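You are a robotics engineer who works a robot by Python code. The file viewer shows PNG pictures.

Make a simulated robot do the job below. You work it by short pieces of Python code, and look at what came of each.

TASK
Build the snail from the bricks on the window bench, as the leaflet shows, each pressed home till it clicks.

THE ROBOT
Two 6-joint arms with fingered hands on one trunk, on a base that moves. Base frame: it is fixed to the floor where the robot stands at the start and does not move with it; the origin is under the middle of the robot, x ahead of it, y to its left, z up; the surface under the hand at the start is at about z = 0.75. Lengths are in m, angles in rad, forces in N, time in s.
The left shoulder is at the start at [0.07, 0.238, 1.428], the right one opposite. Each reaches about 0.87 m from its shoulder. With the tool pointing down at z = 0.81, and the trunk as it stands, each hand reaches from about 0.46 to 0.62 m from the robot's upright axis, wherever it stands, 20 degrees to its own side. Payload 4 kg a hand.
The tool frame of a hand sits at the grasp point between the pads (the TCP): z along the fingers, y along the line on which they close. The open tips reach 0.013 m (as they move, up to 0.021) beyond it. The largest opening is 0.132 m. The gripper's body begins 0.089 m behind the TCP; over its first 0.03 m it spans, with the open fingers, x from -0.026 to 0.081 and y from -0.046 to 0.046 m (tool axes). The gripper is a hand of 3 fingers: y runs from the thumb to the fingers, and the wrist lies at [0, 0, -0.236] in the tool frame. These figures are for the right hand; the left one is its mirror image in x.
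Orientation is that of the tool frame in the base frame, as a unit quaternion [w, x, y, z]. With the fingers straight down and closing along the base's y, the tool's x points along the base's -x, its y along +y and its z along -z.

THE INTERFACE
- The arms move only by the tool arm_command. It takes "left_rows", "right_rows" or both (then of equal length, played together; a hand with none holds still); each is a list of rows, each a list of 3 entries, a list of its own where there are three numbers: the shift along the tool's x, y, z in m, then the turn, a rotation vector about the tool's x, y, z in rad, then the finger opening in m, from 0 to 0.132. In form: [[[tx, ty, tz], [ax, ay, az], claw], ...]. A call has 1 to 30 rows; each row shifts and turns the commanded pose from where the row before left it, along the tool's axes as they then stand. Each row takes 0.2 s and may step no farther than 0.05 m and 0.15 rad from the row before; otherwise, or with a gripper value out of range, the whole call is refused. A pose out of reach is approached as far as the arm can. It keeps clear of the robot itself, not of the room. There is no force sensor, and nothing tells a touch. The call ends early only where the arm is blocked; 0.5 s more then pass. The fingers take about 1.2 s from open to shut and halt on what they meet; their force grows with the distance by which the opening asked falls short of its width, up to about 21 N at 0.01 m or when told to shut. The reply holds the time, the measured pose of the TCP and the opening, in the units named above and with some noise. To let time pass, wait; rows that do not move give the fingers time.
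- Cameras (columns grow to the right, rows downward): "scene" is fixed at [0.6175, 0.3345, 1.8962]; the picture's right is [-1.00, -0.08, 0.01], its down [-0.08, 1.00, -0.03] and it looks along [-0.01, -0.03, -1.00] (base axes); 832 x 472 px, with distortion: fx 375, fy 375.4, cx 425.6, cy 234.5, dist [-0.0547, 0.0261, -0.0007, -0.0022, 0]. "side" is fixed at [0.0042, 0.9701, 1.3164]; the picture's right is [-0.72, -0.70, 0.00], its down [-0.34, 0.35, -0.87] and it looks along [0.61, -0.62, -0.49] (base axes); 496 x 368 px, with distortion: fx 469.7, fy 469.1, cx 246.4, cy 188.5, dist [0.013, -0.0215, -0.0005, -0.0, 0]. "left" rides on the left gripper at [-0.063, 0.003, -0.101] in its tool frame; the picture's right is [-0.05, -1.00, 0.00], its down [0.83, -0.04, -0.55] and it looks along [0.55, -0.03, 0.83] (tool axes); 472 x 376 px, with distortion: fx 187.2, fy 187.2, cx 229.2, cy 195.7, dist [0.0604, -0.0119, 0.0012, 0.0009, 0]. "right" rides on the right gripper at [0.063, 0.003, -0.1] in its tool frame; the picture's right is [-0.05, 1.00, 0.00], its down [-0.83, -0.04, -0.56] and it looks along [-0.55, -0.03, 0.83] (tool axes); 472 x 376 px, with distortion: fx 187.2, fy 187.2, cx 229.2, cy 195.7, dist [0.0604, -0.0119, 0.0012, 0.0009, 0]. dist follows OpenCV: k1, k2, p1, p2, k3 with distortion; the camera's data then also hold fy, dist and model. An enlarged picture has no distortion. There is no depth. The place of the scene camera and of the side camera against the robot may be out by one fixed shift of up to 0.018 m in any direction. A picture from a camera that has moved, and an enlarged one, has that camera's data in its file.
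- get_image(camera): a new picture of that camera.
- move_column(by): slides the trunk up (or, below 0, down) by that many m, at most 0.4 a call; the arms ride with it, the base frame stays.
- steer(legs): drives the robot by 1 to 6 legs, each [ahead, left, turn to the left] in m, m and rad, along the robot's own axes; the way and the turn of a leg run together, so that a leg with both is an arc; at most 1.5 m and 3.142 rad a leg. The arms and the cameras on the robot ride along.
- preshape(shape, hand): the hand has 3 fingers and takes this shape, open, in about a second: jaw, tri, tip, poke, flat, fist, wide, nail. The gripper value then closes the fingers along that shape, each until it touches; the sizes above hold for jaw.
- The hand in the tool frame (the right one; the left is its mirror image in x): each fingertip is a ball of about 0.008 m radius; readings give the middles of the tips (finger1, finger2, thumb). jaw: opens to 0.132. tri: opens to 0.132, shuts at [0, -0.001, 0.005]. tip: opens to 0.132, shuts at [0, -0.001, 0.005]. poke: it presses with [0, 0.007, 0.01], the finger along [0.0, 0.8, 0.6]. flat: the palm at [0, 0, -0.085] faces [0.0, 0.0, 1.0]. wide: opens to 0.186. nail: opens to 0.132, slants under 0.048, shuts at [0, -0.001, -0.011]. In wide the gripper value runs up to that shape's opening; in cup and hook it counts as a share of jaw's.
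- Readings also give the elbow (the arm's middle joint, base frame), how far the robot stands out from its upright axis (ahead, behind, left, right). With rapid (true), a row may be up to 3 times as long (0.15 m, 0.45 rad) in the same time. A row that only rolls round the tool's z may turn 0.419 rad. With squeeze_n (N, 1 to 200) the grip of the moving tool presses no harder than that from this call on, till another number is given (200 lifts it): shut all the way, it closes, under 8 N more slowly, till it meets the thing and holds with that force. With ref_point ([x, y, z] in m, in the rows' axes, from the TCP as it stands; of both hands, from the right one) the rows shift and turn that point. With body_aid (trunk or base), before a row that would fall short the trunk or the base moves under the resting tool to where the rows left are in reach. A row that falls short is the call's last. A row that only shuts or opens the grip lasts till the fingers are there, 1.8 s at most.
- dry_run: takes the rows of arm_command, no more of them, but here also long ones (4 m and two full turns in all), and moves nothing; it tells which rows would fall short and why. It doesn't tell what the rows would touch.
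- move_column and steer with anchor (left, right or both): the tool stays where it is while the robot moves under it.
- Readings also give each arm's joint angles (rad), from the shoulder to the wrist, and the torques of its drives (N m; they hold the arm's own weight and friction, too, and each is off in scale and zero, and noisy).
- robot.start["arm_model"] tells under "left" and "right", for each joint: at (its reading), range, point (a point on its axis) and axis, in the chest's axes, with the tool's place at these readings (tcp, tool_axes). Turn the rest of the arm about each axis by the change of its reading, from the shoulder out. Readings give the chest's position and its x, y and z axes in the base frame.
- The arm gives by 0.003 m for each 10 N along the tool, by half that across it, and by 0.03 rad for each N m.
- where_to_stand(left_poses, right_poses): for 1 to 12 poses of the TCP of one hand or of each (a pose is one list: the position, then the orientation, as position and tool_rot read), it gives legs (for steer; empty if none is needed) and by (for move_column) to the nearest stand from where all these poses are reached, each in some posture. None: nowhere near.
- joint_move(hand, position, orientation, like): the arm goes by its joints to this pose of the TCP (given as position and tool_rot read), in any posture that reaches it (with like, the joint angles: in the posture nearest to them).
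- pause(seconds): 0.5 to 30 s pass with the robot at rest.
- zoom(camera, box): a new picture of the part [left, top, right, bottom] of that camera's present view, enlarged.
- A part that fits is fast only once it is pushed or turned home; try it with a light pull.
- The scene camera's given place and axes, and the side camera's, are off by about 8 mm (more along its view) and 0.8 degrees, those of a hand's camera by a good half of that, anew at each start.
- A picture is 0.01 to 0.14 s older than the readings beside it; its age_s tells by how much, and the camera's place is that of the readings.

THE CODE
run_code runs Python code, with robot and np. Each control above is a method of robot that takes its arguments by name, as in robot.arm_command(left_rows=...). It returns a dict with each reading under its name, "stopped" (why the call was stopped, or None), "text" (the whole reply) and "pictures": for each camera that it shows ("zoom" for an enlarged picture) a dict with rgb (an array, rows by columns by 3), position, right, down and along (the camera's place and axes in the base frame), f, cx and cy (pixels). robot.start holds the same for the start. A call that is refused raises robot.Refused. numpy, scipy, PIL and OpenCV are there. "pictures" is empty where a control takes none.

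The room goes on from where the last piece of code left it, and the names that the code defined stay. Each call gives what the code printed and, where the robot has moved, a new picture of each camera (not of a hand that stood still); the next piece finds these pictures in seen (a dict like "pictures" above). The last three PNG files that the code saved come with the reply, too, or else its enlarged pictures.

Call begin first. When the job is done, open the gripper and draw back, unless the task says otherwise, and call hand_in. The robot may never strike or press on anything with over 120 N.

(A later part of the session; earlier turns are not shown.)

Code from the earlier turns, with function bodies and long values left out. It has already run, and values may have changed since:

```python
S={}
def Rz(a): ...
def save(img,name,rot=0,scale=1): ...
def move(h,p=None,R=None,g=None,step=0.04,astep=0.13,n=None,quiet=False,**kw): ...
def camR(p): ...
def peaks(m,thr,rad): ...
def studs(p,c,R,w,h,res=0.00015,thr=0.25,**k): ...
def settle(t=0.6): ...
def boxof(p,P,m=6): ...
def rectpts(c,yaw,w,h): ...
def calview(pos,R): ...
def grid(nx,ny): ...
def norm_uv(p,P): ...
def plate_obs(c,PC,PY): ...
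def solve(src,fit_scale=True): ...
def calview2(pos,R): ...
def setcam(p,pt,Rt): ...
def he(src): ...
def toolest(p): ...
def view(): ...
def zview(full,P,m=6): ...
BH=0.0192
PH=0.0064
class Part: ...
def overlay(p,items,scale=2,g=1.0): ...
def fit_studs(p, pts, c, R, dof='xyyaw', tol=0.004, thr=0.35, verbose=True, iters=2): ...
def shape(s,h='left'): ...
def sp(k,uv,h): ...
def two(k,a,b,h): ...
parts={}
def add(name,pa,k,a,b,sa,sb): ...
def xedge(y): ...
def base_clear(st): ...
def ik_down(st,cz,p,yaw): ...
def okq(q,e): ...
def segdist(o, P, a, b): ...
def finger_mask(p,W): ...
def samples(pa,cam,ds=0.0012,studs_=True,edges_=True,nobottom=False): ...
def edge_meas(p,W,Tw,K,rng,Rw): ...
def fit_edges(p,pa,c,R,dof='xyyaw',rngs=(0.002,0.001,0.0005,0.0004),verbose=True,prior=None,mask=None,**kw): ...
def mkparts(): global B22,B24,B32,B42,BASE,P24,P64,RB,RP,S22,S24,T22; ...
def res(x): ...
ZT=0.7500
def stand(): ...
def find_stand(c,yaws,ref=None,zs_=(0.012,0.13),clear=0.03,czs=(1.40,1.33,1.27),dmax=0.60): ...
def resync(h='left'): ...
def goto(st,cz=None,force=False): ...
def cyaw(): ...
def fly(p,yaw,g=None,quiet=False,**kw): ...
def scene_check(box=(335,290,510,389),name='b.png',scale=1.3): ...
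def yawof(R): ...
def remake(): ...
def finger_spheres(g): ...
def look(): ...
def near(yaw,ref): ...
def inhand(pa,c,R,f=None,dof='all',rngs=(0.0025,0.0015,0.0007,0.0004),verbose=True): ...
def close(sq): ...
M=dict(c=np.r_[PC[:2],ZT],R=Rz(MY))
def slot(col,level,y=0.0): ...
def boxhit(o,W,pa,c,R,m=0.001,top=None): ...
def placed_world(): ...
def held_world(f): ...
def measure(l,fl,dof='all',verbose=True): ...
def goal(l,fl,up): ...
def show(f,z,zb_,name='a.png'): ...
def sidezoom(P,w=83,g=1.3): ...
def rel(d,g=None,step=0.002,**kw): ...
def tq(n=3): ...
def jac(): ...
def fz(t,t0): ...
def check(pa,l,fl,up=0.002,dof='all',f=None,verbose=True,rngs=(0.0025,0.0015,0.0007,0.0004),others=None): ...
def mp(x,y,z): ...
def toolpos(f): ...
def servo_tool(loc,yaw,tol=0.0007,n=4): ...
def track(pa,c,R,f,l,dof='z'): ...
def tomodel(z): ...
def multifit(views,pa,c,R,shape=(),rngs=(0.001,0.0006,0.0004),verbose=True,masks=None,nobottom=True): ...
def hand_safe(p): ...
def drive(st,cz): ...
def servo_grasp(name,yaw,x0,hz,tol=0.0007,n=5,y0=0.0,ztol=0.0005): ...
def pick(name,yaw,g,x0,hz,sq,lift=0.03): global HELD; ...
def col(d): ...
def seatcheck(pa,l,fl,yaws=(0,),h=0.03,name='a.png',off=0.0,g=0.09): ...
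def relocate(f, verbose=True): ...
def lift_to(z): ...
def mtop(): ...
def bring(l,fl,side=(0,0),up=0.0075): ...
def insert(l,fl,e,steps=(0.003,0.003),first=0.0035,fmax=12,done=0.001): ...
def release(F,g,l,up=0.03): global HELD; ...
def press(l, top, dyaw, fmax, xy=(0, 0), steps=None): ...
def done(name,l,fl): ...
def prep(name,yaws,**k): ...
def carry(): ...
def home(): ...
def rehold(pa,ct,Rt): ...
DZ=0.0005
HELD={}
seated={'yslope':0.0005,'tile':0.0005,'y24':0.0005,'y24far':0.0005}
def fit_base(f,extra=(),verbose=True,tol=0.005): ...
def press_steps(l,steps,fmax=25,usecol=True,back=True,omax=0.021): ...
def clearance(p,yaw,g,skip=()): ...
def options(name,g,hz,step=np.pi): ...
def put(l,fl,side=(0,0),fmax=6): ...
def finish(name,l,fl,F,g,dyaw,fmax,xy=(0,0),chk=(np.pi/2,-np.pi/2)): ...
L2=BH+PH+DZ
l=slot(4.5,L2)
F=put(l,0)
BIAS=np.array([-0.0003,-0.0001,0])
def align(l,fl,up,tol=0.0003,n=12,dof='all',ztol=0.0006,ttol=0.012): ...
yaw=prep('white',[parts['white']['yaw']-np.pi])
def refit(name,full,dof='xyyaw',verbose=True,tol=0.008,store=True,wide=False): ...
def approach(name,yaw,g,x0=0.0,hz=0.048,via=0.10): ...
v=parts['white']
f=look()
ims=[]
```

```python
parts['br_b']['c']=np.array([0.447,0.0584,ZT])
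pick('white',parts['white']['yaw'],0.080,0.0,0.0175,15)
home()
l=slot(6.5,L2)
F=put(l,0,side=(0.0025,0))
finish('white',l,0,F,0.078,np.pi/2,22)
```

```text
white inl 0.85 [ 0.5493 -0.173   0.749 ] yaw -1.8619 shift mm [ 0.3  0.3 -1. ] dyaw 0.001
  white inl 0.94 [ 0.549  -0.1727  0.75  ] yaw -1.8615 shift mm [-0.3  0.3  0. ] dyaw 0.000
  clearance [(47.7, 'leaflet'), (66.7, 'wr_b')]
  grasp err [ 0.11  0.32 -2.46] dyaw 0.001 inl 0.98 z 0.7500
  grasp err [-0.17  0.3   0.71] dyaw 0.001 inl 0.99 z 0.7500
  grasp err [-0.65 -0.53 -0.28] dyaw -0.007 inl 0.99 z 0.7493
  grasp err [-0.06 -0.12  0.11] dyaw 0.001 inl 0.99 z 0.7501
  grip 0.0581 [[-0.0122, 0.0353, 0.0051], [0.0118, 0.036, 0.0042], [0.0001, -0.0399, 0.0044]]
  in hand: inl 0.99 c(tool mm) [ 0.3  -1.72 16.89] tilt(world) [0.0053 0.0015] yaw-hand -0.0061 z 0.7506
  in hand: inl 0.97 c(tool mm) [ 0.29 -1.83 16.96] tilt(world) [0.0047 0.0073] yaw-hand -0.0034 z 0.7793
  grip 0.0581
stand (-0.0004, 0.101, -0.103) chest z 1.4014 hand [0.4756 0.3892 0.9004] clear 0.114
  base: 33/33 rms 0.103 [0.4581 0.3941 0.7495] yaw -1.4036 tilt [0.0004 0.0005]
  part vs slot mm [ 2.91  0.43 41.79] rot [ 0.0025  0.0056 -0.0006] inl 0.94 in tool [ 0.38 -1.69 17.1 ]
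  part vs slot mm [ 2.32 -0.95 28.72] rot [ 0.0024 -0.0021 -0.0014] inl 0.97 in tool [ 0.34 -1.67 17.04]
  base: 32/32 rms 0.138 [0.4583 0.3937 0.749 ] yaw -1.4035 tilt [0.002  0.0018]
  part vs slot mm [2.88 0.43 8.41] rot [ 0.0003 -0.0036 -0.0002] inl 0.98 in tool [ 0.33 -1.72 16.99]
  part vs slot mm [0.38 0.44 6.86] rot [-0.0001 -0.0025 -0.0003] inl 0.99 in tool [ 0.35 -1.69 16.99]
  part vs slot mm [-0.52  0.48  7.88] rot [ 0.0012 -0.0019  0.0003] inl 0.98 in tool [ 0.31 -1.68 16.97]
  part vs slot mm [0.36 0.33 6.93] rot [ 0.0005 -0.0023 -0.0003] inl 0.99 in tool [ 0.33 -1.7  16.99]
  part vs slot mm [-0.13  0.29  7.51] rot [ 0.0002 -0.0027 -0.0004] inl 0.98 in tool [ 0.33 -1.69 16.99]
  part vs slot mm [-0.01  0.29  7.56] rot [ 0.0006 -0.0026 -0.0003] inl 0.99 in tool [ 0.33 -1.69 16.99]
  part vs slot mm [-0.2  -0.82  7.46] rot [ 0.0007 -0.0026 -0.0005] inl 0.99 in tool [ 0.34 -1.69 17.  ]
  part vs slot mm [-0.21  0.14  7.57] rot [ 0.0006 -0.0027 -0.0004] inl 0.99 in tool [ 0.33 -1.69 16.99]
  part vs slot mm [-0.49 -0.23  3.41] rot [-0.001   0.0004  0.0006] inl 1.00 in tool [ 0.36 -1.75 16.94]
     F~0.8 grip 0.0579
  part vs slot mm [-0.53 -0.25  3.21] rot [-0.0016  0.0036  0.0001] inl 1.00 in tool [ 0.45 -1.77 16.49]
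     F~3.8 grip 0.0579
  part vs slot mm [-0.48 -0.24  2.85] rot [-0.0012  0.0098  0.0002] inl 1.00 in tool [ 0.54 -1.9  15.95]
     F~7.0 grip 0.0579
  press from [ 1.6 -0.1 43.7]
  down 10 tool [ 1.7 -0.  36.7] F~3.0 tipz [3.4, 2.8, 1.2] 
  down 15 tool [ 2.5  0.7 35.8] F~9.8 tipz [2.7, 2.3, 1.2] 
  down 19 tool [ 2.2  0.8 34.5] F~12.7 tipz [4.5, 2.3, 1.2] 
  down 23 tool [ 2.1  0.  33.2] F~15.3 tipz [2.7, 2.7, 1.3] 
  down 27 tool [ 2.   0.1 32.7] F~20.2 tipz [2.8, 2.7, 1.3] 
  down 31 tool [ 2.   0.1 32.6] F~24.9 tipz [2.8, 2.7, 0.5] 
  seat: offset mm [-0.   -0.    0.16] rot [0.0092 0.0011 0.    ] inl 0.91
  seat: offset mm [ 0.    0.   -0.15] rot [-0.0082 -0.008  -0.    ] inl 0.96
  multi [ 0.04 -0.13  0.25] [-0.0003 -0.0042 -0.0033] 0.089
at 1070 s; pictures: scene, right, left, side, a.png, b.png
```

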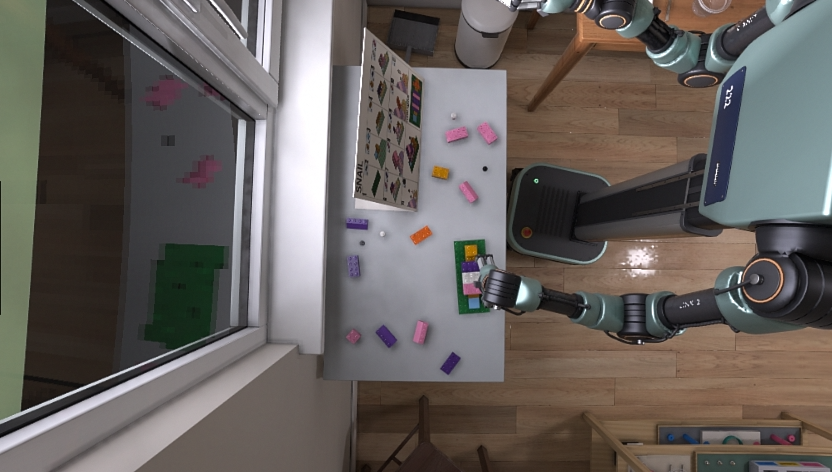

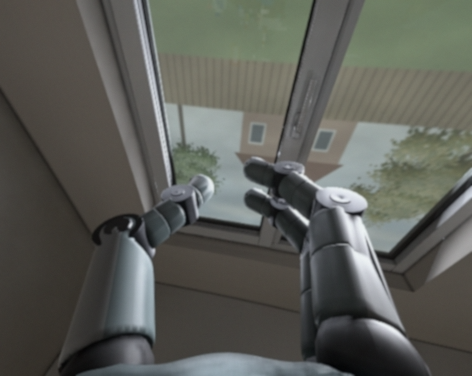

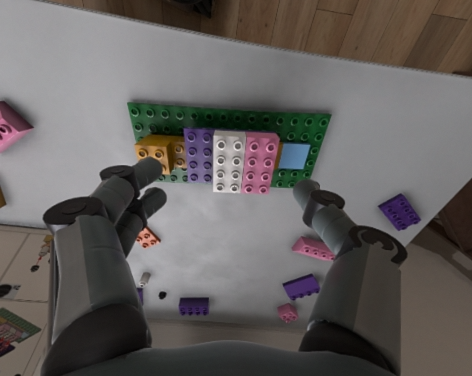

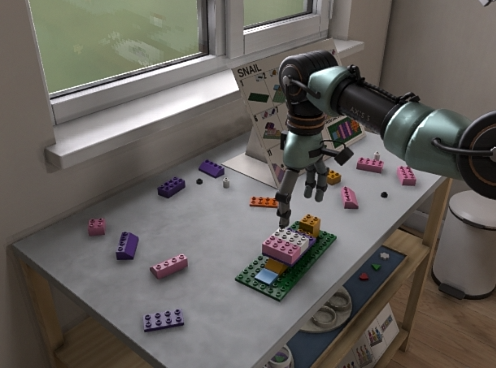

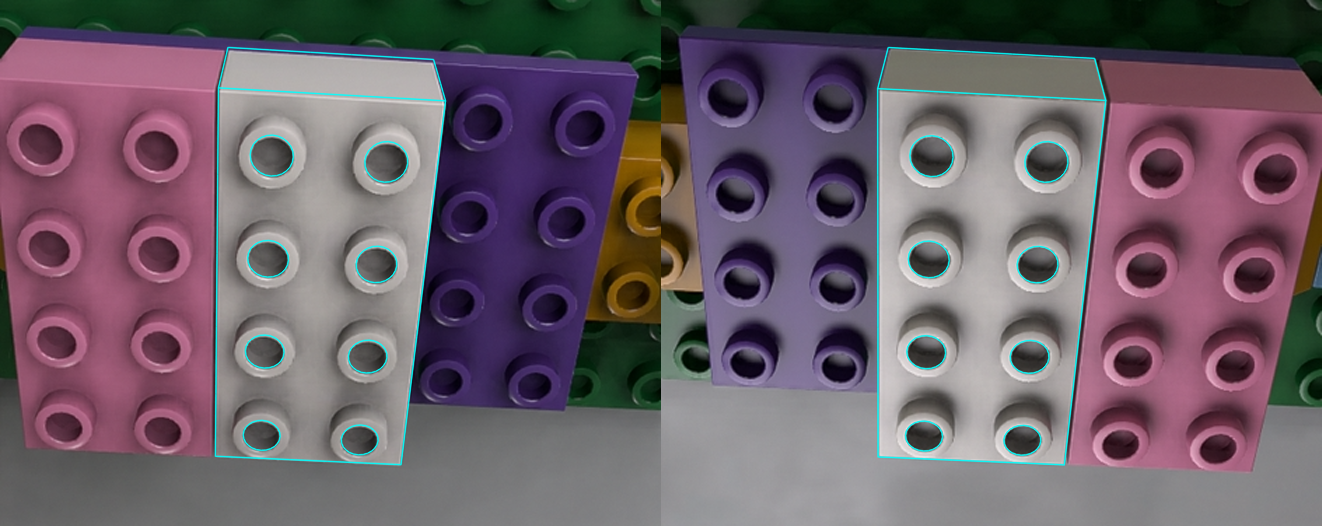

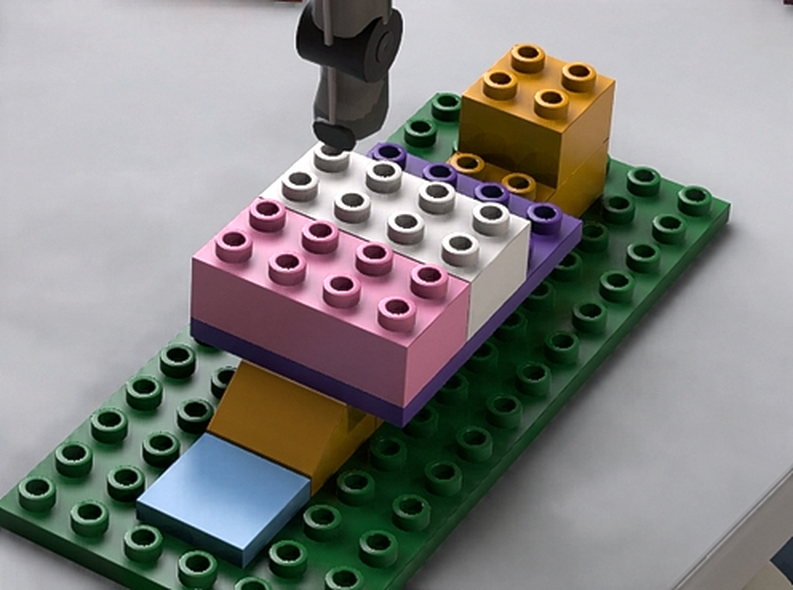

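```python
seated['white']=0.0002; BIAS=np.array([-0.0004,-0.00015,0])
options('pink_c',0.08,0.017); options('pink_b',0.08,0.017)
yaw=prep('pink_c',[parts['pink_c']['yaw']-np.pi])
pick('pink_c',yaw,0.078,0.0,0.0175,15)
home()
l=slot(8.5,L2)
F=put(l,0,side=(0.0025,0))
finish('pink_c',l,0,F,0.078,np.pi/2,22)
```

```text
pink_c -2.423 [(23.7, 'pink_b'), (45.6, 'wr_b')]
pink_c 0.719 [(35.6, 'pink_b'), (48.6, 'br_b')]
pink_b -4.32 [(7.5, 'pink_c'), (41.6, 'wr_b')]
pink_b -1.178 [(3.6, 'pink_c'), (44.8, 'leaflet')]
pink_c (array([-0.02,  0.08, -0.7 ]), 1.4, np.float64(-2.4226069716849414), array([ 0.136 , -0.0767,  0.    ,  1.2369, -0.076 , -1.3766, -0.1266]))
stand (-0.0199, 0.0823, -0.703) chest z 1.4052 hand [0.5355 0.0551 0.8994] clear 0.099
  pink_c inl 0.94 [ 0.4522 -0.052   0.75  ] yaw -2.4270 shift mm [0.7 0.2 0. ] dyaw -0.004
  pink_c inl 0.99 [ 0.4521 -0.0531  0.75  ] yaw -2.4257 shift mm [-0.1 -1.1  0. ] dyaw 0.001
  clearance [(24.0, 'pink_b'), (45.6, 'wr_b')]
  grasp err [-0.14 -0.58 -3.52] dyaw -0.007 inl 0.99 z 0.7497
  grasp err [ 0.25 -0.19  0.11] dyaw 0.002 inl 1.00 z 0.7493
  grip 0.058 [[-0.0124, 0.037, 0.005], [0.0116, 0.037, 0.0047], [0.0001, -0.0381, 0.0044]]
  in hand: inl 0.98 c(tool mm) [-0.48 -1.1  16.77] tilt(world) [0.0014 0.0101] yaw-hand 0.0017 z 0.7499
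  in hand: inl 0.98 c(tool mm) [-0.41 -1.06 16.85] tilt(world) [0.0003 0.0077] yaw-hand 0.0003 z 0.7798
  grip 0.058
stand (0.0028, 0.1019, -0.096) chest z 1.4059 hand [0.4715 0.3959 0.9002] clear 0.112
  base: 31/31 rms 0.114 [0.4587 0.3939 0.7488] yaw -1.4038 tilt [0.003  0.0012]
  part vs slot mm [ 1.28 -1.58 43.14] rot [-0.005   0.0049  0.0022] inl 0.91 in tool [-0.37 -1.01 16.83]
  part vs slot mm [ 1.78 -0.05 28.33] rot [0.0032 0.0061 0.0018] inl 0.95 in tool [-0.39 -1.   16.87]
  base: 28/28 rms 0.109 [0.4583 0.3943 0.7489] yaw -1.4037 tilt [0.0004 0.0012]
  part vs slot mm [3.89 0.3  8.62] rot [ 0.0019 -0.0017  0.0013] inl 0.99 in tool [-0.38 -1.   16.87]
  part vs slot mm [-0.14  0.55  7.15] rot [ 0.0017 -0.0021  0.0013] inl 1.00 in tool [-0.39 -1.01 16.9 ]
  part vs slot mm [-0.06  0.6   7.2 ] rot [ 0.0021 -0.002   0.0011] inl 0.99 in tool [-0.39 -1.   16.88]
  part vs slot mm [-0.1  -0.53  7.21] rot [ 0.0019 -0.0022  0.001 ] inl 1.00 in tool [-0.38 -1.   16.9 ]
  part vs slot mm [1.03 0.26 7.28] rot [ 0.0011 -0.0019  0.0014] inl 0.99 in tool [-0.38 -0.99 16.88]
  part vs slot mm [0.04 0.18 7.25] rot [ 0.0015 -0.0018  0.0013] inl 1.00 in tool [-0.36 -0.99 16.89]
  part vs slot mm [-0.48 -0.23  3.52] rot [0.0012 0.0041 0.0005] inl 1.00 in tool [-0.31 -0.99 16.83]
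     F~0.4 grip 0.0578
  part vs slot mm [-0.51 -0.22  3.32] rot [ 0.0007  0.0062 -0.0003] inl 1.00 in tool [-0.24 -1.08 16.39]
     F~3.4 grip 0.0578
  part vs slot mm [-0.46 -0.22  3.2 ] rot [0.0013 0.0077 0.0004] inl 1.00 in tool [-0.22 -1.24 15.95]
     F~5.7 grip 0.0578
  press from [ 0.3  0.1 43.9]
  down 10 tool [ 0.4  0.1 37.7] F~4.3 tipz [3.6, 4.5, 3.3] 
  down 15 tool [ 1.3  0.8 36. ] F~9.6 tipz [4.3, 4.3, 2.8] 
  down 19 tool [ 1.1  1.  35.4] F~13.7 tipz [4.3, 4.3, 2.8] 
  down 23 tool [ 1.1  0.  33.9] F~15.9 tipz [4.3, 3.7, 2.8] 
  down 27 tool [ 1.   0.1 33.8] F~20.0 tipz [4.3, 4.4, 0.9] 
  down 31 tool [ 1.   0.1 32.9] F~24.7 tipz [3.6, 2.1, 0.4] 
  seat: offset mm [-0.   -0.    0.29] rot [0.0095 0.0013 0.    ] inl 0.76
  seat: offset mm [ 0.    0.   -0.01] rot [-0.0085 -0.0096  0.    ] inl 0.98
  multi [-0.11 -0.03  0.4 ] [ 0.0027  0.0005 -0.0024] 0.118
at 1171 s; pictures: scene, right, left, side, a.png, b.png
```

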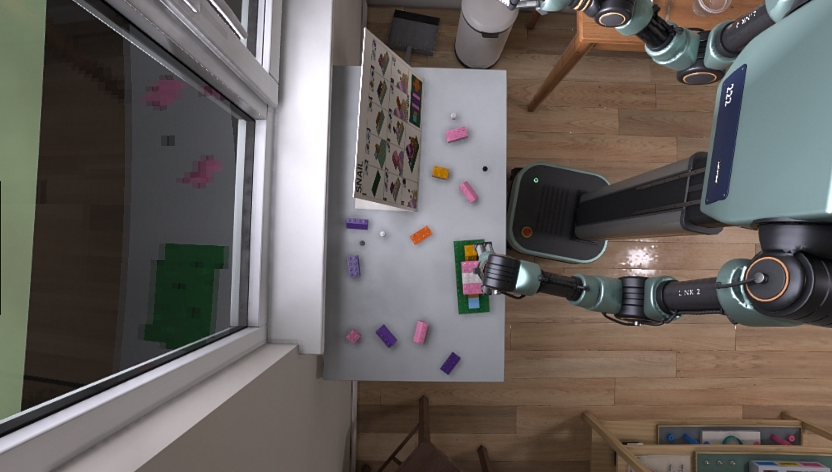

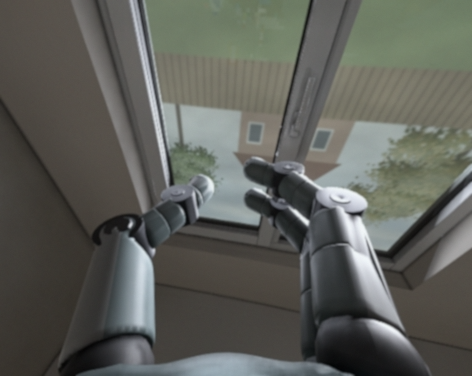

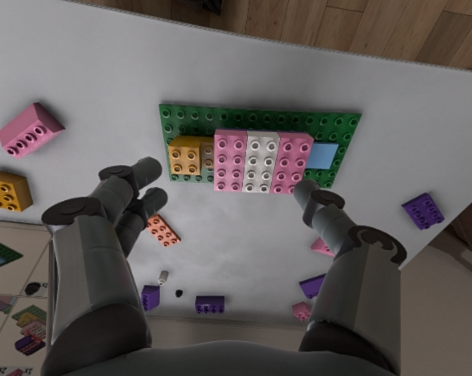

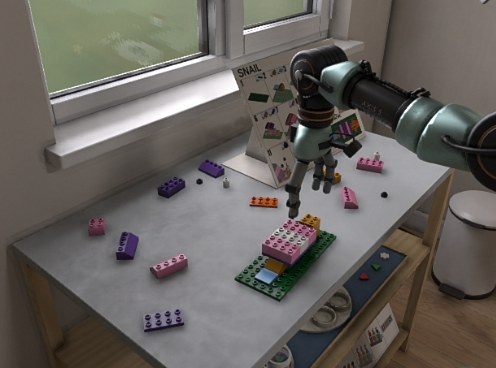

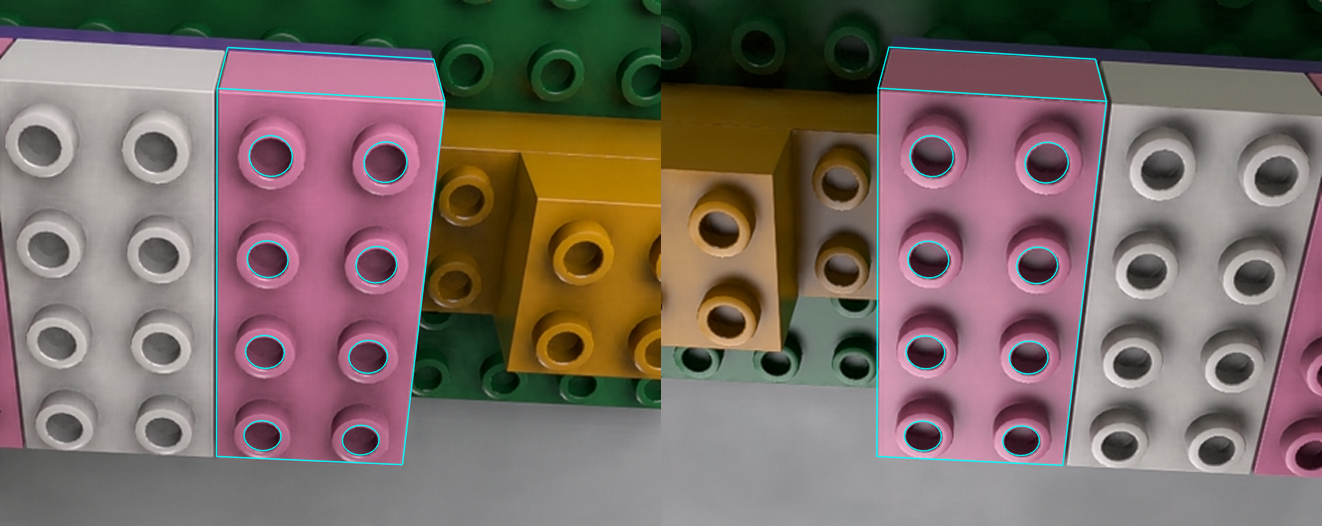

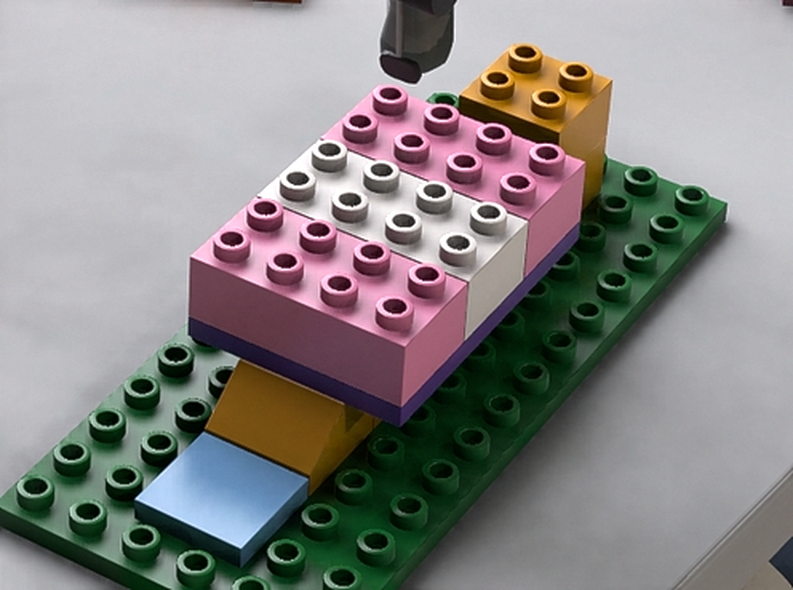

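```python
seated['pink_c']=0.0003
yaw=prep('pink_b',[parts['pink_b']['yaw']-np.pi])
pick('pink_b',yaw,0.078,0.0,0.0175,15)
home()
L3=L2+BH+0.0002
l=slot(6.5,L3)
F=put(l,0)
finish('pink_b',l,0,F,0.078,np.pi/2,22)
```

```text
pink_b (array([ 0.04,  0.04, -0.6 ]), 1.4, np.float64(-1.1780502242389839), array([ 0.1917, -0.0338,  0.    ,  1.1694, -0.0325, -1.3641,  1.0059]))
stand (0.037, 0.0374, -0.6) chest z 1.4066 hand [0.5979 0.0689 0.9002] clear 0.046
  pink_b inl 0.91 [ 0.5467 -0.0374  0.75  ] yaw -1.1780 shift mm [0.3 0.9 0. ] dyaw 0.000
  pink_b inl 0.97 [ 0.546  -0.038   0.7483] yaw -1.1774 shift mm [-0.7 -0.5 -1.7] dyaw 0.001
  clearance [(46.1, 'leaflet'), (51.2, 'wr_b')]
  grasp err [-0.1  0.9 -5.2] dyaw -0.000 inl 0.99 z 0.7495
  grasp err [ 0.34 -0.9  -0.14] dyaw 0.000 inl 0.99 z 0.7496
  grasp err [-0.16 -0.28 -0.2 ] dyaw 0.001 inl 0.99 z 0.7497
  grip 0.0581 [[-0.0123, 0.0373, 0.0059], [0.0122, 0.0382, 0.0058], [-0.0001, -0.0372, 0.0041]]
  in hand: inl 1.00 c(tool mm) [ 0.51 -0.22 17.21] tilt(world) [0.0141 0.0089] yaw-hand -0.0025 z 0.7502
  in hand: inl 0.99 c(tool mm) [ 0.57 -0.26 17.23] tilt(world) [0.0154 0.0113] yaw-hand -0.0016 z 0.7788
  grip 0.0581
stand (-0.0004, 0.1003, -0.103) chest z 1.4074 hand [0.4745 0.3904 0.9001] clear 0.114
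  base: 31/31 rms 0.113 [0.4604 0.3939 0.7495] yaw -1.4023 tilt [0.0013 0.0006]
  part vs slot mm [-1.11  0.03 23.09] rot [-0.0018 -0.0144 -0.0014] inl 0.91 in tool [ 0.56 -0.27 17.41]
  base: 28/28 rms 0.122 [0.4594 0.3938 0.7492] yaw -1.4012 tilt [0.0005 0.0019]
  part vs slot mm [ 1.12 -0.62  8.87] rot [ 0.0009  0.0067 -0.001 ] inl 0.93 in tool [ 0.56 -0.2  17.28]
  part vs slot mm [0.07 0.36 6.85] rot [-0.0004  0.0072 -0.0009] inl 0.95 in tool [ 0.58 -0.23 17.3 ]
  part vs slot mm [0.11 0.28 6.72] rot [-0.0001  0.0068 -0.0008] inl 0.95 in tool [ 0.59 -0.23 17.3 ]
  part vs slot mm [0.04 0.31 6.84] rot [-0.0007  0.0076 -0.0008] inl 0.95 in tool [ 0.59 -0.23 17.3 ]
  part vs slot mm [-0.15 -0.8   7.66] rot [ 0.0002  0.0068 -0.0008] inl 0.94 in tool [ 0.58 -0.21 17.29]
  part vs slot mm [-0.17  0.18  7.75] rot [-0.0006  0.0072 -0.0008] inl 0.95 in tool [ 0.59 -0.23 17.3 ]
  part vs slot mm [-0.6  -0.28  3.64] rot [-0.0026 -0.0165  0.0004] inl 0.92 in tool [ 0.28 -0.33 17.37]
     F~0.2 grip 0.0576
  part vs slot mm [-0.6  -0.3   3.03] rot [-0.0018 -0.0033  0.001 ] inl 0.95 in tool [ 0.44 -0.39 16.96]
     F~2.9 grip 0.0576
  part vs slot mm [-0.58 -0.23  2.89] rot [-0.0017  0.0013  0.0008] inl 0.95 in tool [ 0.52 -0.59 16.36]
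     F~6.2 grip 0.0576
  press from [ 1.2 -0.3 43.3]
  down 10 tool [ 1.4 -0.2 36.7] F~3.9 tipz [5.0, 3.2, 2.0] 
  down 15 tool [ 2.1  0.4 35.2] F~8.2 tipz [3.1, 3.2, 1.5] 
  down 19 tool [ 2.1  0.4 33.1] F~11.1 tipz [2.8, 2.0, 1.5] 
  down 23 tool [ 2.2 -0.1 32.3] F~15.0 tipz [3.5, 3.0, 1.5] 
  down 27 tool [ 2.4 -0.1 32. ] F~20.2 tipz [2.7, 1.7, 1.5] 
  down 31 tool [ 2.3 -0.2 31.9] F~23.8 tipz [2.7, 1.7, 0.5] 
  seat: offset mm [ 0.    0.   -0.05] rot [0.0128 0.0014 0.    ] inl 0.86
  seat: offset mm [ 0.    0.   -0.19] rot [-0.0083 -0.0057 -0.    ] inl 0.94
  multi [ 0.15 -0.09  0.12] [ 0.0004 -0.0079 -0.0032] 0.093
at 1256 s; pictures: scene, right, left, side, a.png, b.png
```

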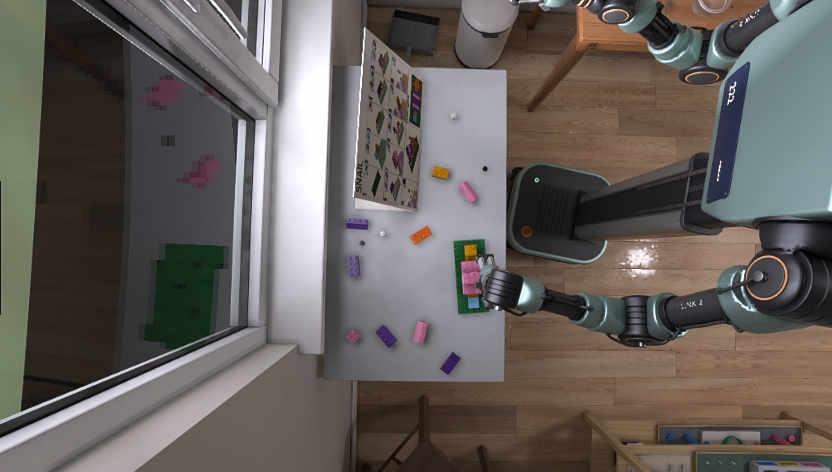

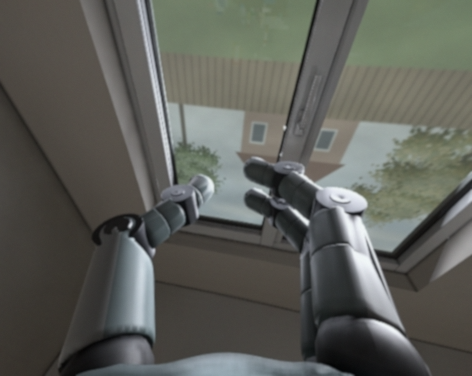

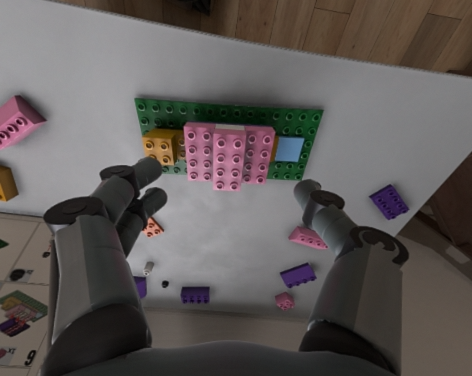

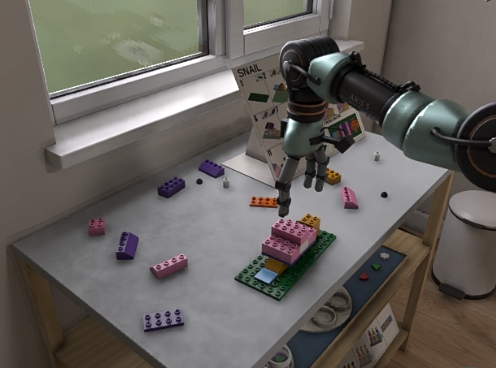

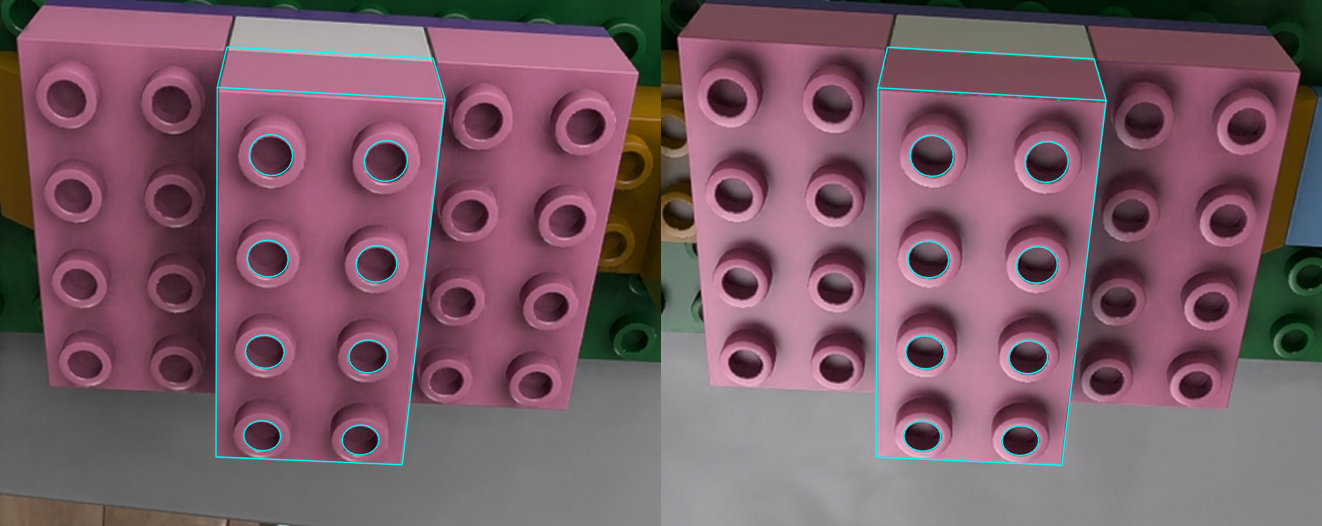

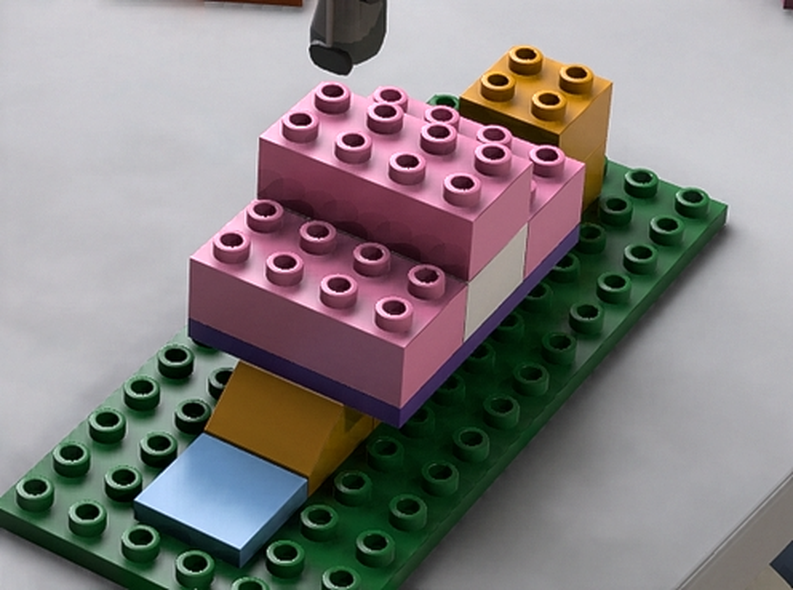

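```python
seated['pink_b']=0.0001
options('pslope_a',0.078,0.015)
v=parts['pslope_a']; yaw=prep('pslope_a',[v['yaw']])
yaw=approach('pslope_a',yaw,0.078)
f=look(); z,c,R,inl=refit('pslope_a',f,'xyzyaw',store=False)
for LIP_ in(0.0064,0.0068,0.0072,0.0076,0.008):
    LIP=LIP_; pa=Part(2,4,BH,'slope'); print(LIP_,end=''); fit_edges(z,pa,c,R,'xyzyaw',rngs=(0.0007,0.0004))
LIP=0.0072
```

```text
pslope_a -2.334 [(31.8, 'spare_k22'), (42.1, 'kslope_a')]
pslope_a 0.808 [(30.6, 'kslope_a'), (43.7, 'spare_k22')]
pslope_a (array([ 0.04,  0.24, -0.4 ]), 1.27, np.float64(0.8075305843795407), array([ 0.4056,  0.7046,  0.    ,  0.9078,  0.6432, -1.4537,  2.365 ]))
stand (0.0418, 0.2385, -0.406) chest z 1.3181 hand [0.5796 0.3828 0.8996] clear 0.036
  pslope_a inl 0.80 [0.7003 0.5976 0.75  ] yaw 0.8041 shift mm [-0.6  1.1  0. ] dyaw -0.003
  pslope_a inl 0.97 [0.6999 0.5975 0.75  ] yaw 0.8067 shift mm [-0.5 -0.1  0. ] dyaw 0.003
  pslope_a inl 0.95 [0.6999 0.5976 0.7501] yaw 0.8064 shift mm [0.  0.1 0.1] dyaw -0.000
0.0064  edges 358 inl 0.95 med 0.048 c [0.7    0.5977 0.7505] rv [0.     0.     0.8067] moved [0.07 0.11 0.43]
0.0068  edges 358 inl 0.99 med 0.030 c [0.6999 0.5976 0.7503] rv [0.     0.     0.8068] moved [0.03 0.03 0.15]
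0.0072  edges 356 inl 0.95 med 0.059 c [0.6999 0.5976 0.7501] rv [0.     0.     0.8066] moved [-0. -0. -0.]
0.0076  edges 356 inl 0.84 med 0.052 c [0.6999 0.5976 0.7502] rv [0.     0.     0.8067] moved [0.01 0.   0.05]
0.008  edges 356 inl 0.79 med 0.036 c [0.6999 0.5976 0.7503] rv [0.     0.     0.8068] moved [0.02 0.02 0.14]
at 1273 s; pictures: scene, right, left, side, a.png
```

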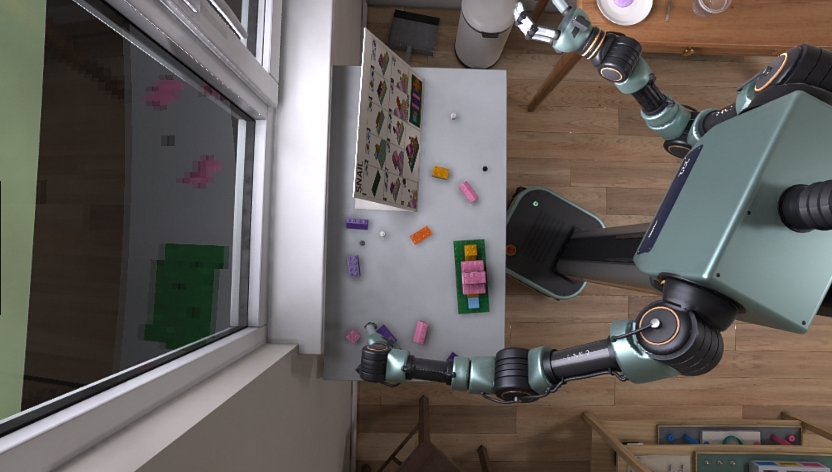

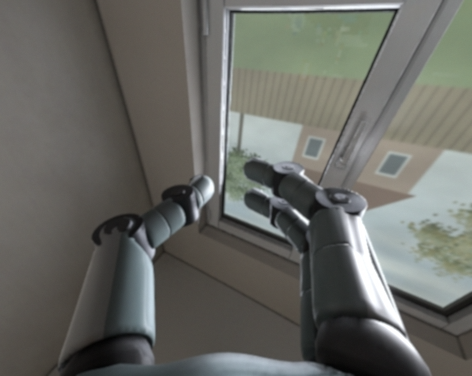

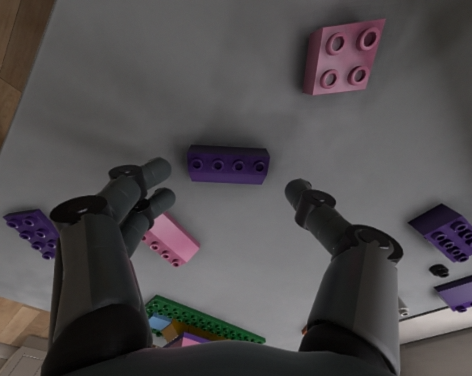

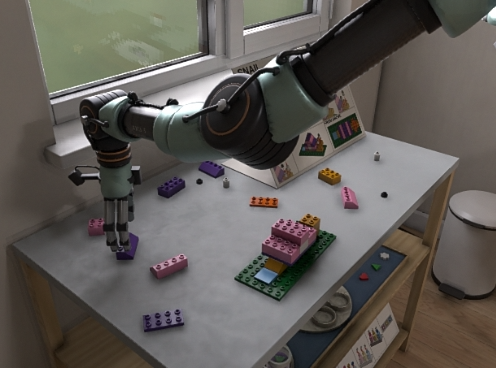

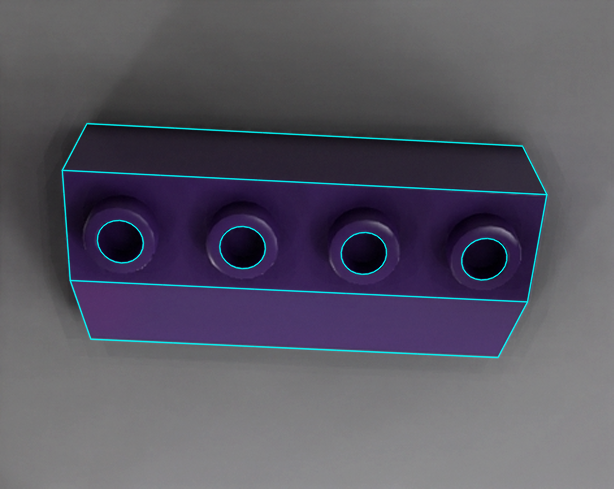

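```python
LIP=0.0068; remake()
def pick2(name,yaw,g,x0,hz,sq,lift=0.03):
    global HELD
    v=parts[name]; pa=v['pa']
    gp=v['c']+Rz(v['yaw'])@[x0,0,hz]; cl=clearance(gp,yaw,g,(name,)); print('  clearance',cl); assert cl[0][0]>1.5
    fly(gp+[0,0,0.006],yaw,step=0.012,quiet=True)
    yaw,c,R=servo_grasp(name,yaw,x0,hz+0.003,tol=0.0005,ztol=0.0012,n=8)
    f=look(); z,c,R,inl=refit(name,f,'xyzyaw',verbose=False,store=False); col(hz-(f['pt'][2]-c[2]))
    close(sq)
    f,z,c,R,ct,Rt,inl=inhand(pa,c,R)
    col(0.006); look(); rel([0,0,lift],step=0.008)
    f,z,c,R,ct,Rt,inl=rehold(pa,ct,Rt)
    save(overlay(z,[(pa,c,R)],scale=1.3,g=1.2),'a.png'); print('  grip',S['left_grip_width'],S['left_fingertips'])
    HELD=dict(name=name,pa=pa,ct=ct,Rt=Rt); assert inl>0.7
pick2('pslope_a',yaw,0.078,0.0008,0.0146,12)
home()
l=slot(4.5,L3)
f,z,zb_,e,er=bring(l,0,side=(-0.0025,0)); show(f,z,zb_,'b.png')
```

```text
clearance [(31.1, 'kslope_a'), (42.9, 'spare_k22')]
  grasp err [ 0.45  1.01 -3.03] dyaw 0.005 inl 0.96 z 0.7509
  grasp err [-1.06 -0.29  0.02] dyaw -0.000 inl 0.96 z 0.7491
  grasp err [ 0.77 -1.    0.68] dyaw -0.001 inl 0.98 z 0.7494
  grasp err [0.28 0.36 0.12] dyaw 0.000 inl 0.97 z 0.7496
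  grip 0.058 [[-0.0119, 0.0384, 0.0052], [0.0123, 0.038, 0.0048], [0.0003, -0.0375, 0.0037]]
  in hand: inl 1.00 c(tool mm) [ 0.63  0.39 14.98] tilt(world) [-0.0033  0.0042] yaw-hand -0.0049 z 0.7498
  in hand: inl 0.97 c(tool mm) [ 0.67  0.32 15.05] tilt(world) [-0.0091  0.0046] yaw-hand -0.0051 z 0.7850
  grip 0.0584 [[-0.0119, 0.0384, 0.0052], [0.0123, 0.038, 0.0048], [0.0003, -0.0375, 0.0037]]
stand (0.0005, 0.0944, -0.105) chest z 1.3994 hand [0.4705 0.3891 0.8982] clear 0.113
  base: 19/19 rms 0.034 [0.4595 0.3932 0.7494] yaw -1.4053 tilt [0.0006 0.0031]
  part vs slot mm [-1.86 -0.34 42.65] rot [ 0.0068 -0.0084  0.0047] inl 0.88 in tool [ 0.62  0.31 15.05]
  part vs slot mm [-2.88 -0.32 28.63] rot [-0.0042  0.0017 -0.0042] inl 0.88 in tool [ 0.58  0.35 14.88]
  base: 16/16 rms 0.023 [0.4594 0.3937 0.7489] yaw -1.4058 tilt [0.0026 0.0015]
  part vs slot mm [-2.28  0.36  8.45] rot [0.0031 0.0081 0.0028] inl 0.80 in tool [ 0.64  0.38 14.92]
  part vs slot mm [-0.2  -0.12  6.71] rot [0.0035 0.0096 0.0036] inl 0.83 in tool [ 0.66  0.38 14.92]
at 1301 s; pictures: scene, right, left, side, a.png, b.png
```

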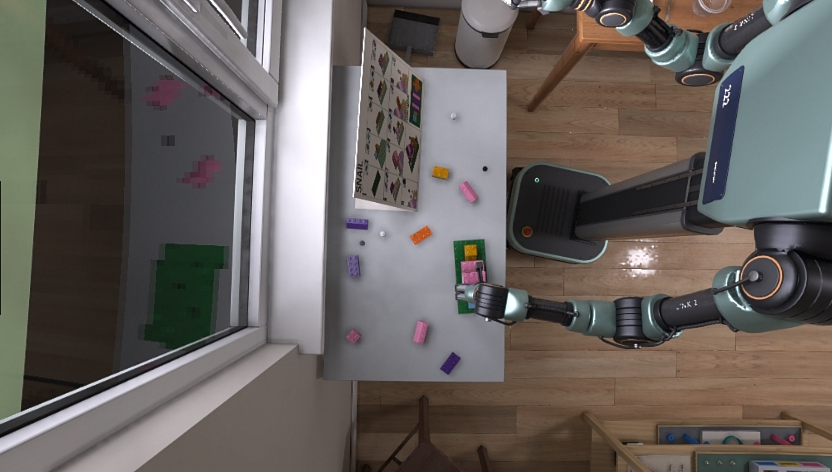

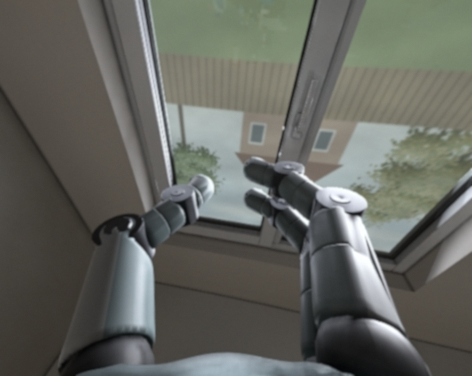

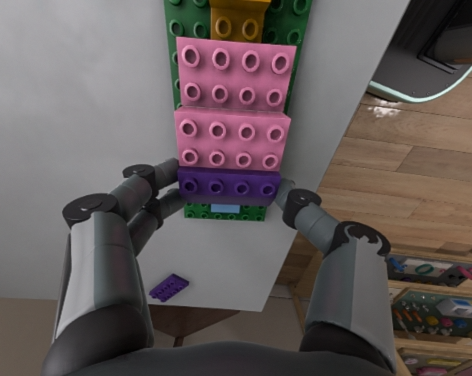

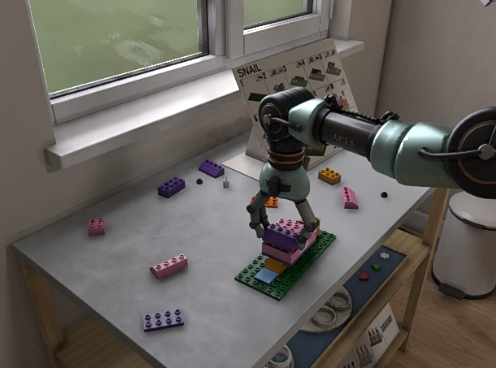

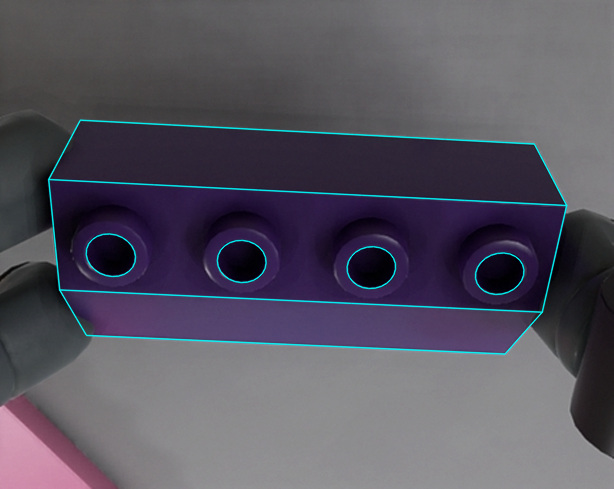

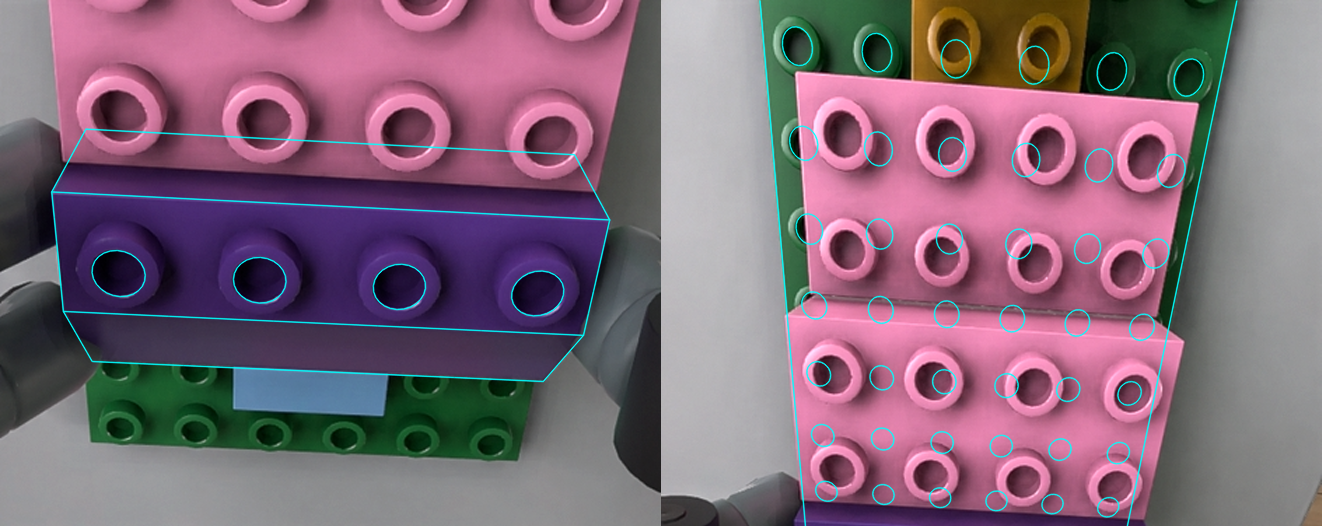

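```python
t00=tq(2)
f,z,zb_,e,er,tot,F=insert(l,0,e,first=0.003,steps=(0.003,),fmax=6)
assert e[2]<0.0039
move('left',g=0.0,squeeze_n=200,quiet=True); settle(0.5)
for i in range(6):
    col(-0.003); f,z,zb_,e,er=measure(l,0,verbose=False); F=fz(tq(2),t00); print('     F~%.1f'%F,'grip',S['left_grip_width'])
    if e[2]<0.0008 or HELD['ct'][2]<0.009 or F>20: break
show(f,z,zb_); save(sidezoom(mp(*l)),'b.png',scale=1.6)
```

```text
part vs slot mm [-0.57 -0.12  3.52] rot [ 0.0033  0.0069 -0.0016] inl 0.84 in tool [ 0.65  0.29 14.98]
     F~-0.3 grip 0.0583
  part vs slot mm [-0.5  -0.14  3.38] rot [ 0.003   0.0114 -0.0004] inl 0.81 in tool [ 0.67  0.2  14.38]
     F~3.6 grip 0.0583
  part vs slot mm [-0.48 -0.1   3.24] rot [ 0.0053  0.0057 -0.0011] inl 0.82 in tool [ 0.61  0.12 13.87]
     F~7.1 grip 0.0573
  part vs slot mm [-0.46 -0.1   3.04] rot [ 0.006   0.0091 -0.0011] inl 0.82 in tool [ 0.64 -0.05 13.4 ]
     F~10.3 grip 0.0575
  part vs slot mm [-0.44 -0.11  0.91] rot [ 0.0105  0.0105 -0.0012] inl 0.83 in tool [ 0.63 -0.1  13.12]
     F~11.5 grip 0.0574
  part vs slot mm [-0.2  -0.07  0.33] rot [ 0.0069  0.0176 -0.0039] inl 0.68 in tool [ 0.42 -0.12 12.35]
     F~14.2 grip 0.0575
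at 1318 s; pictures: scene, right, left, side, a.png, b.png
```

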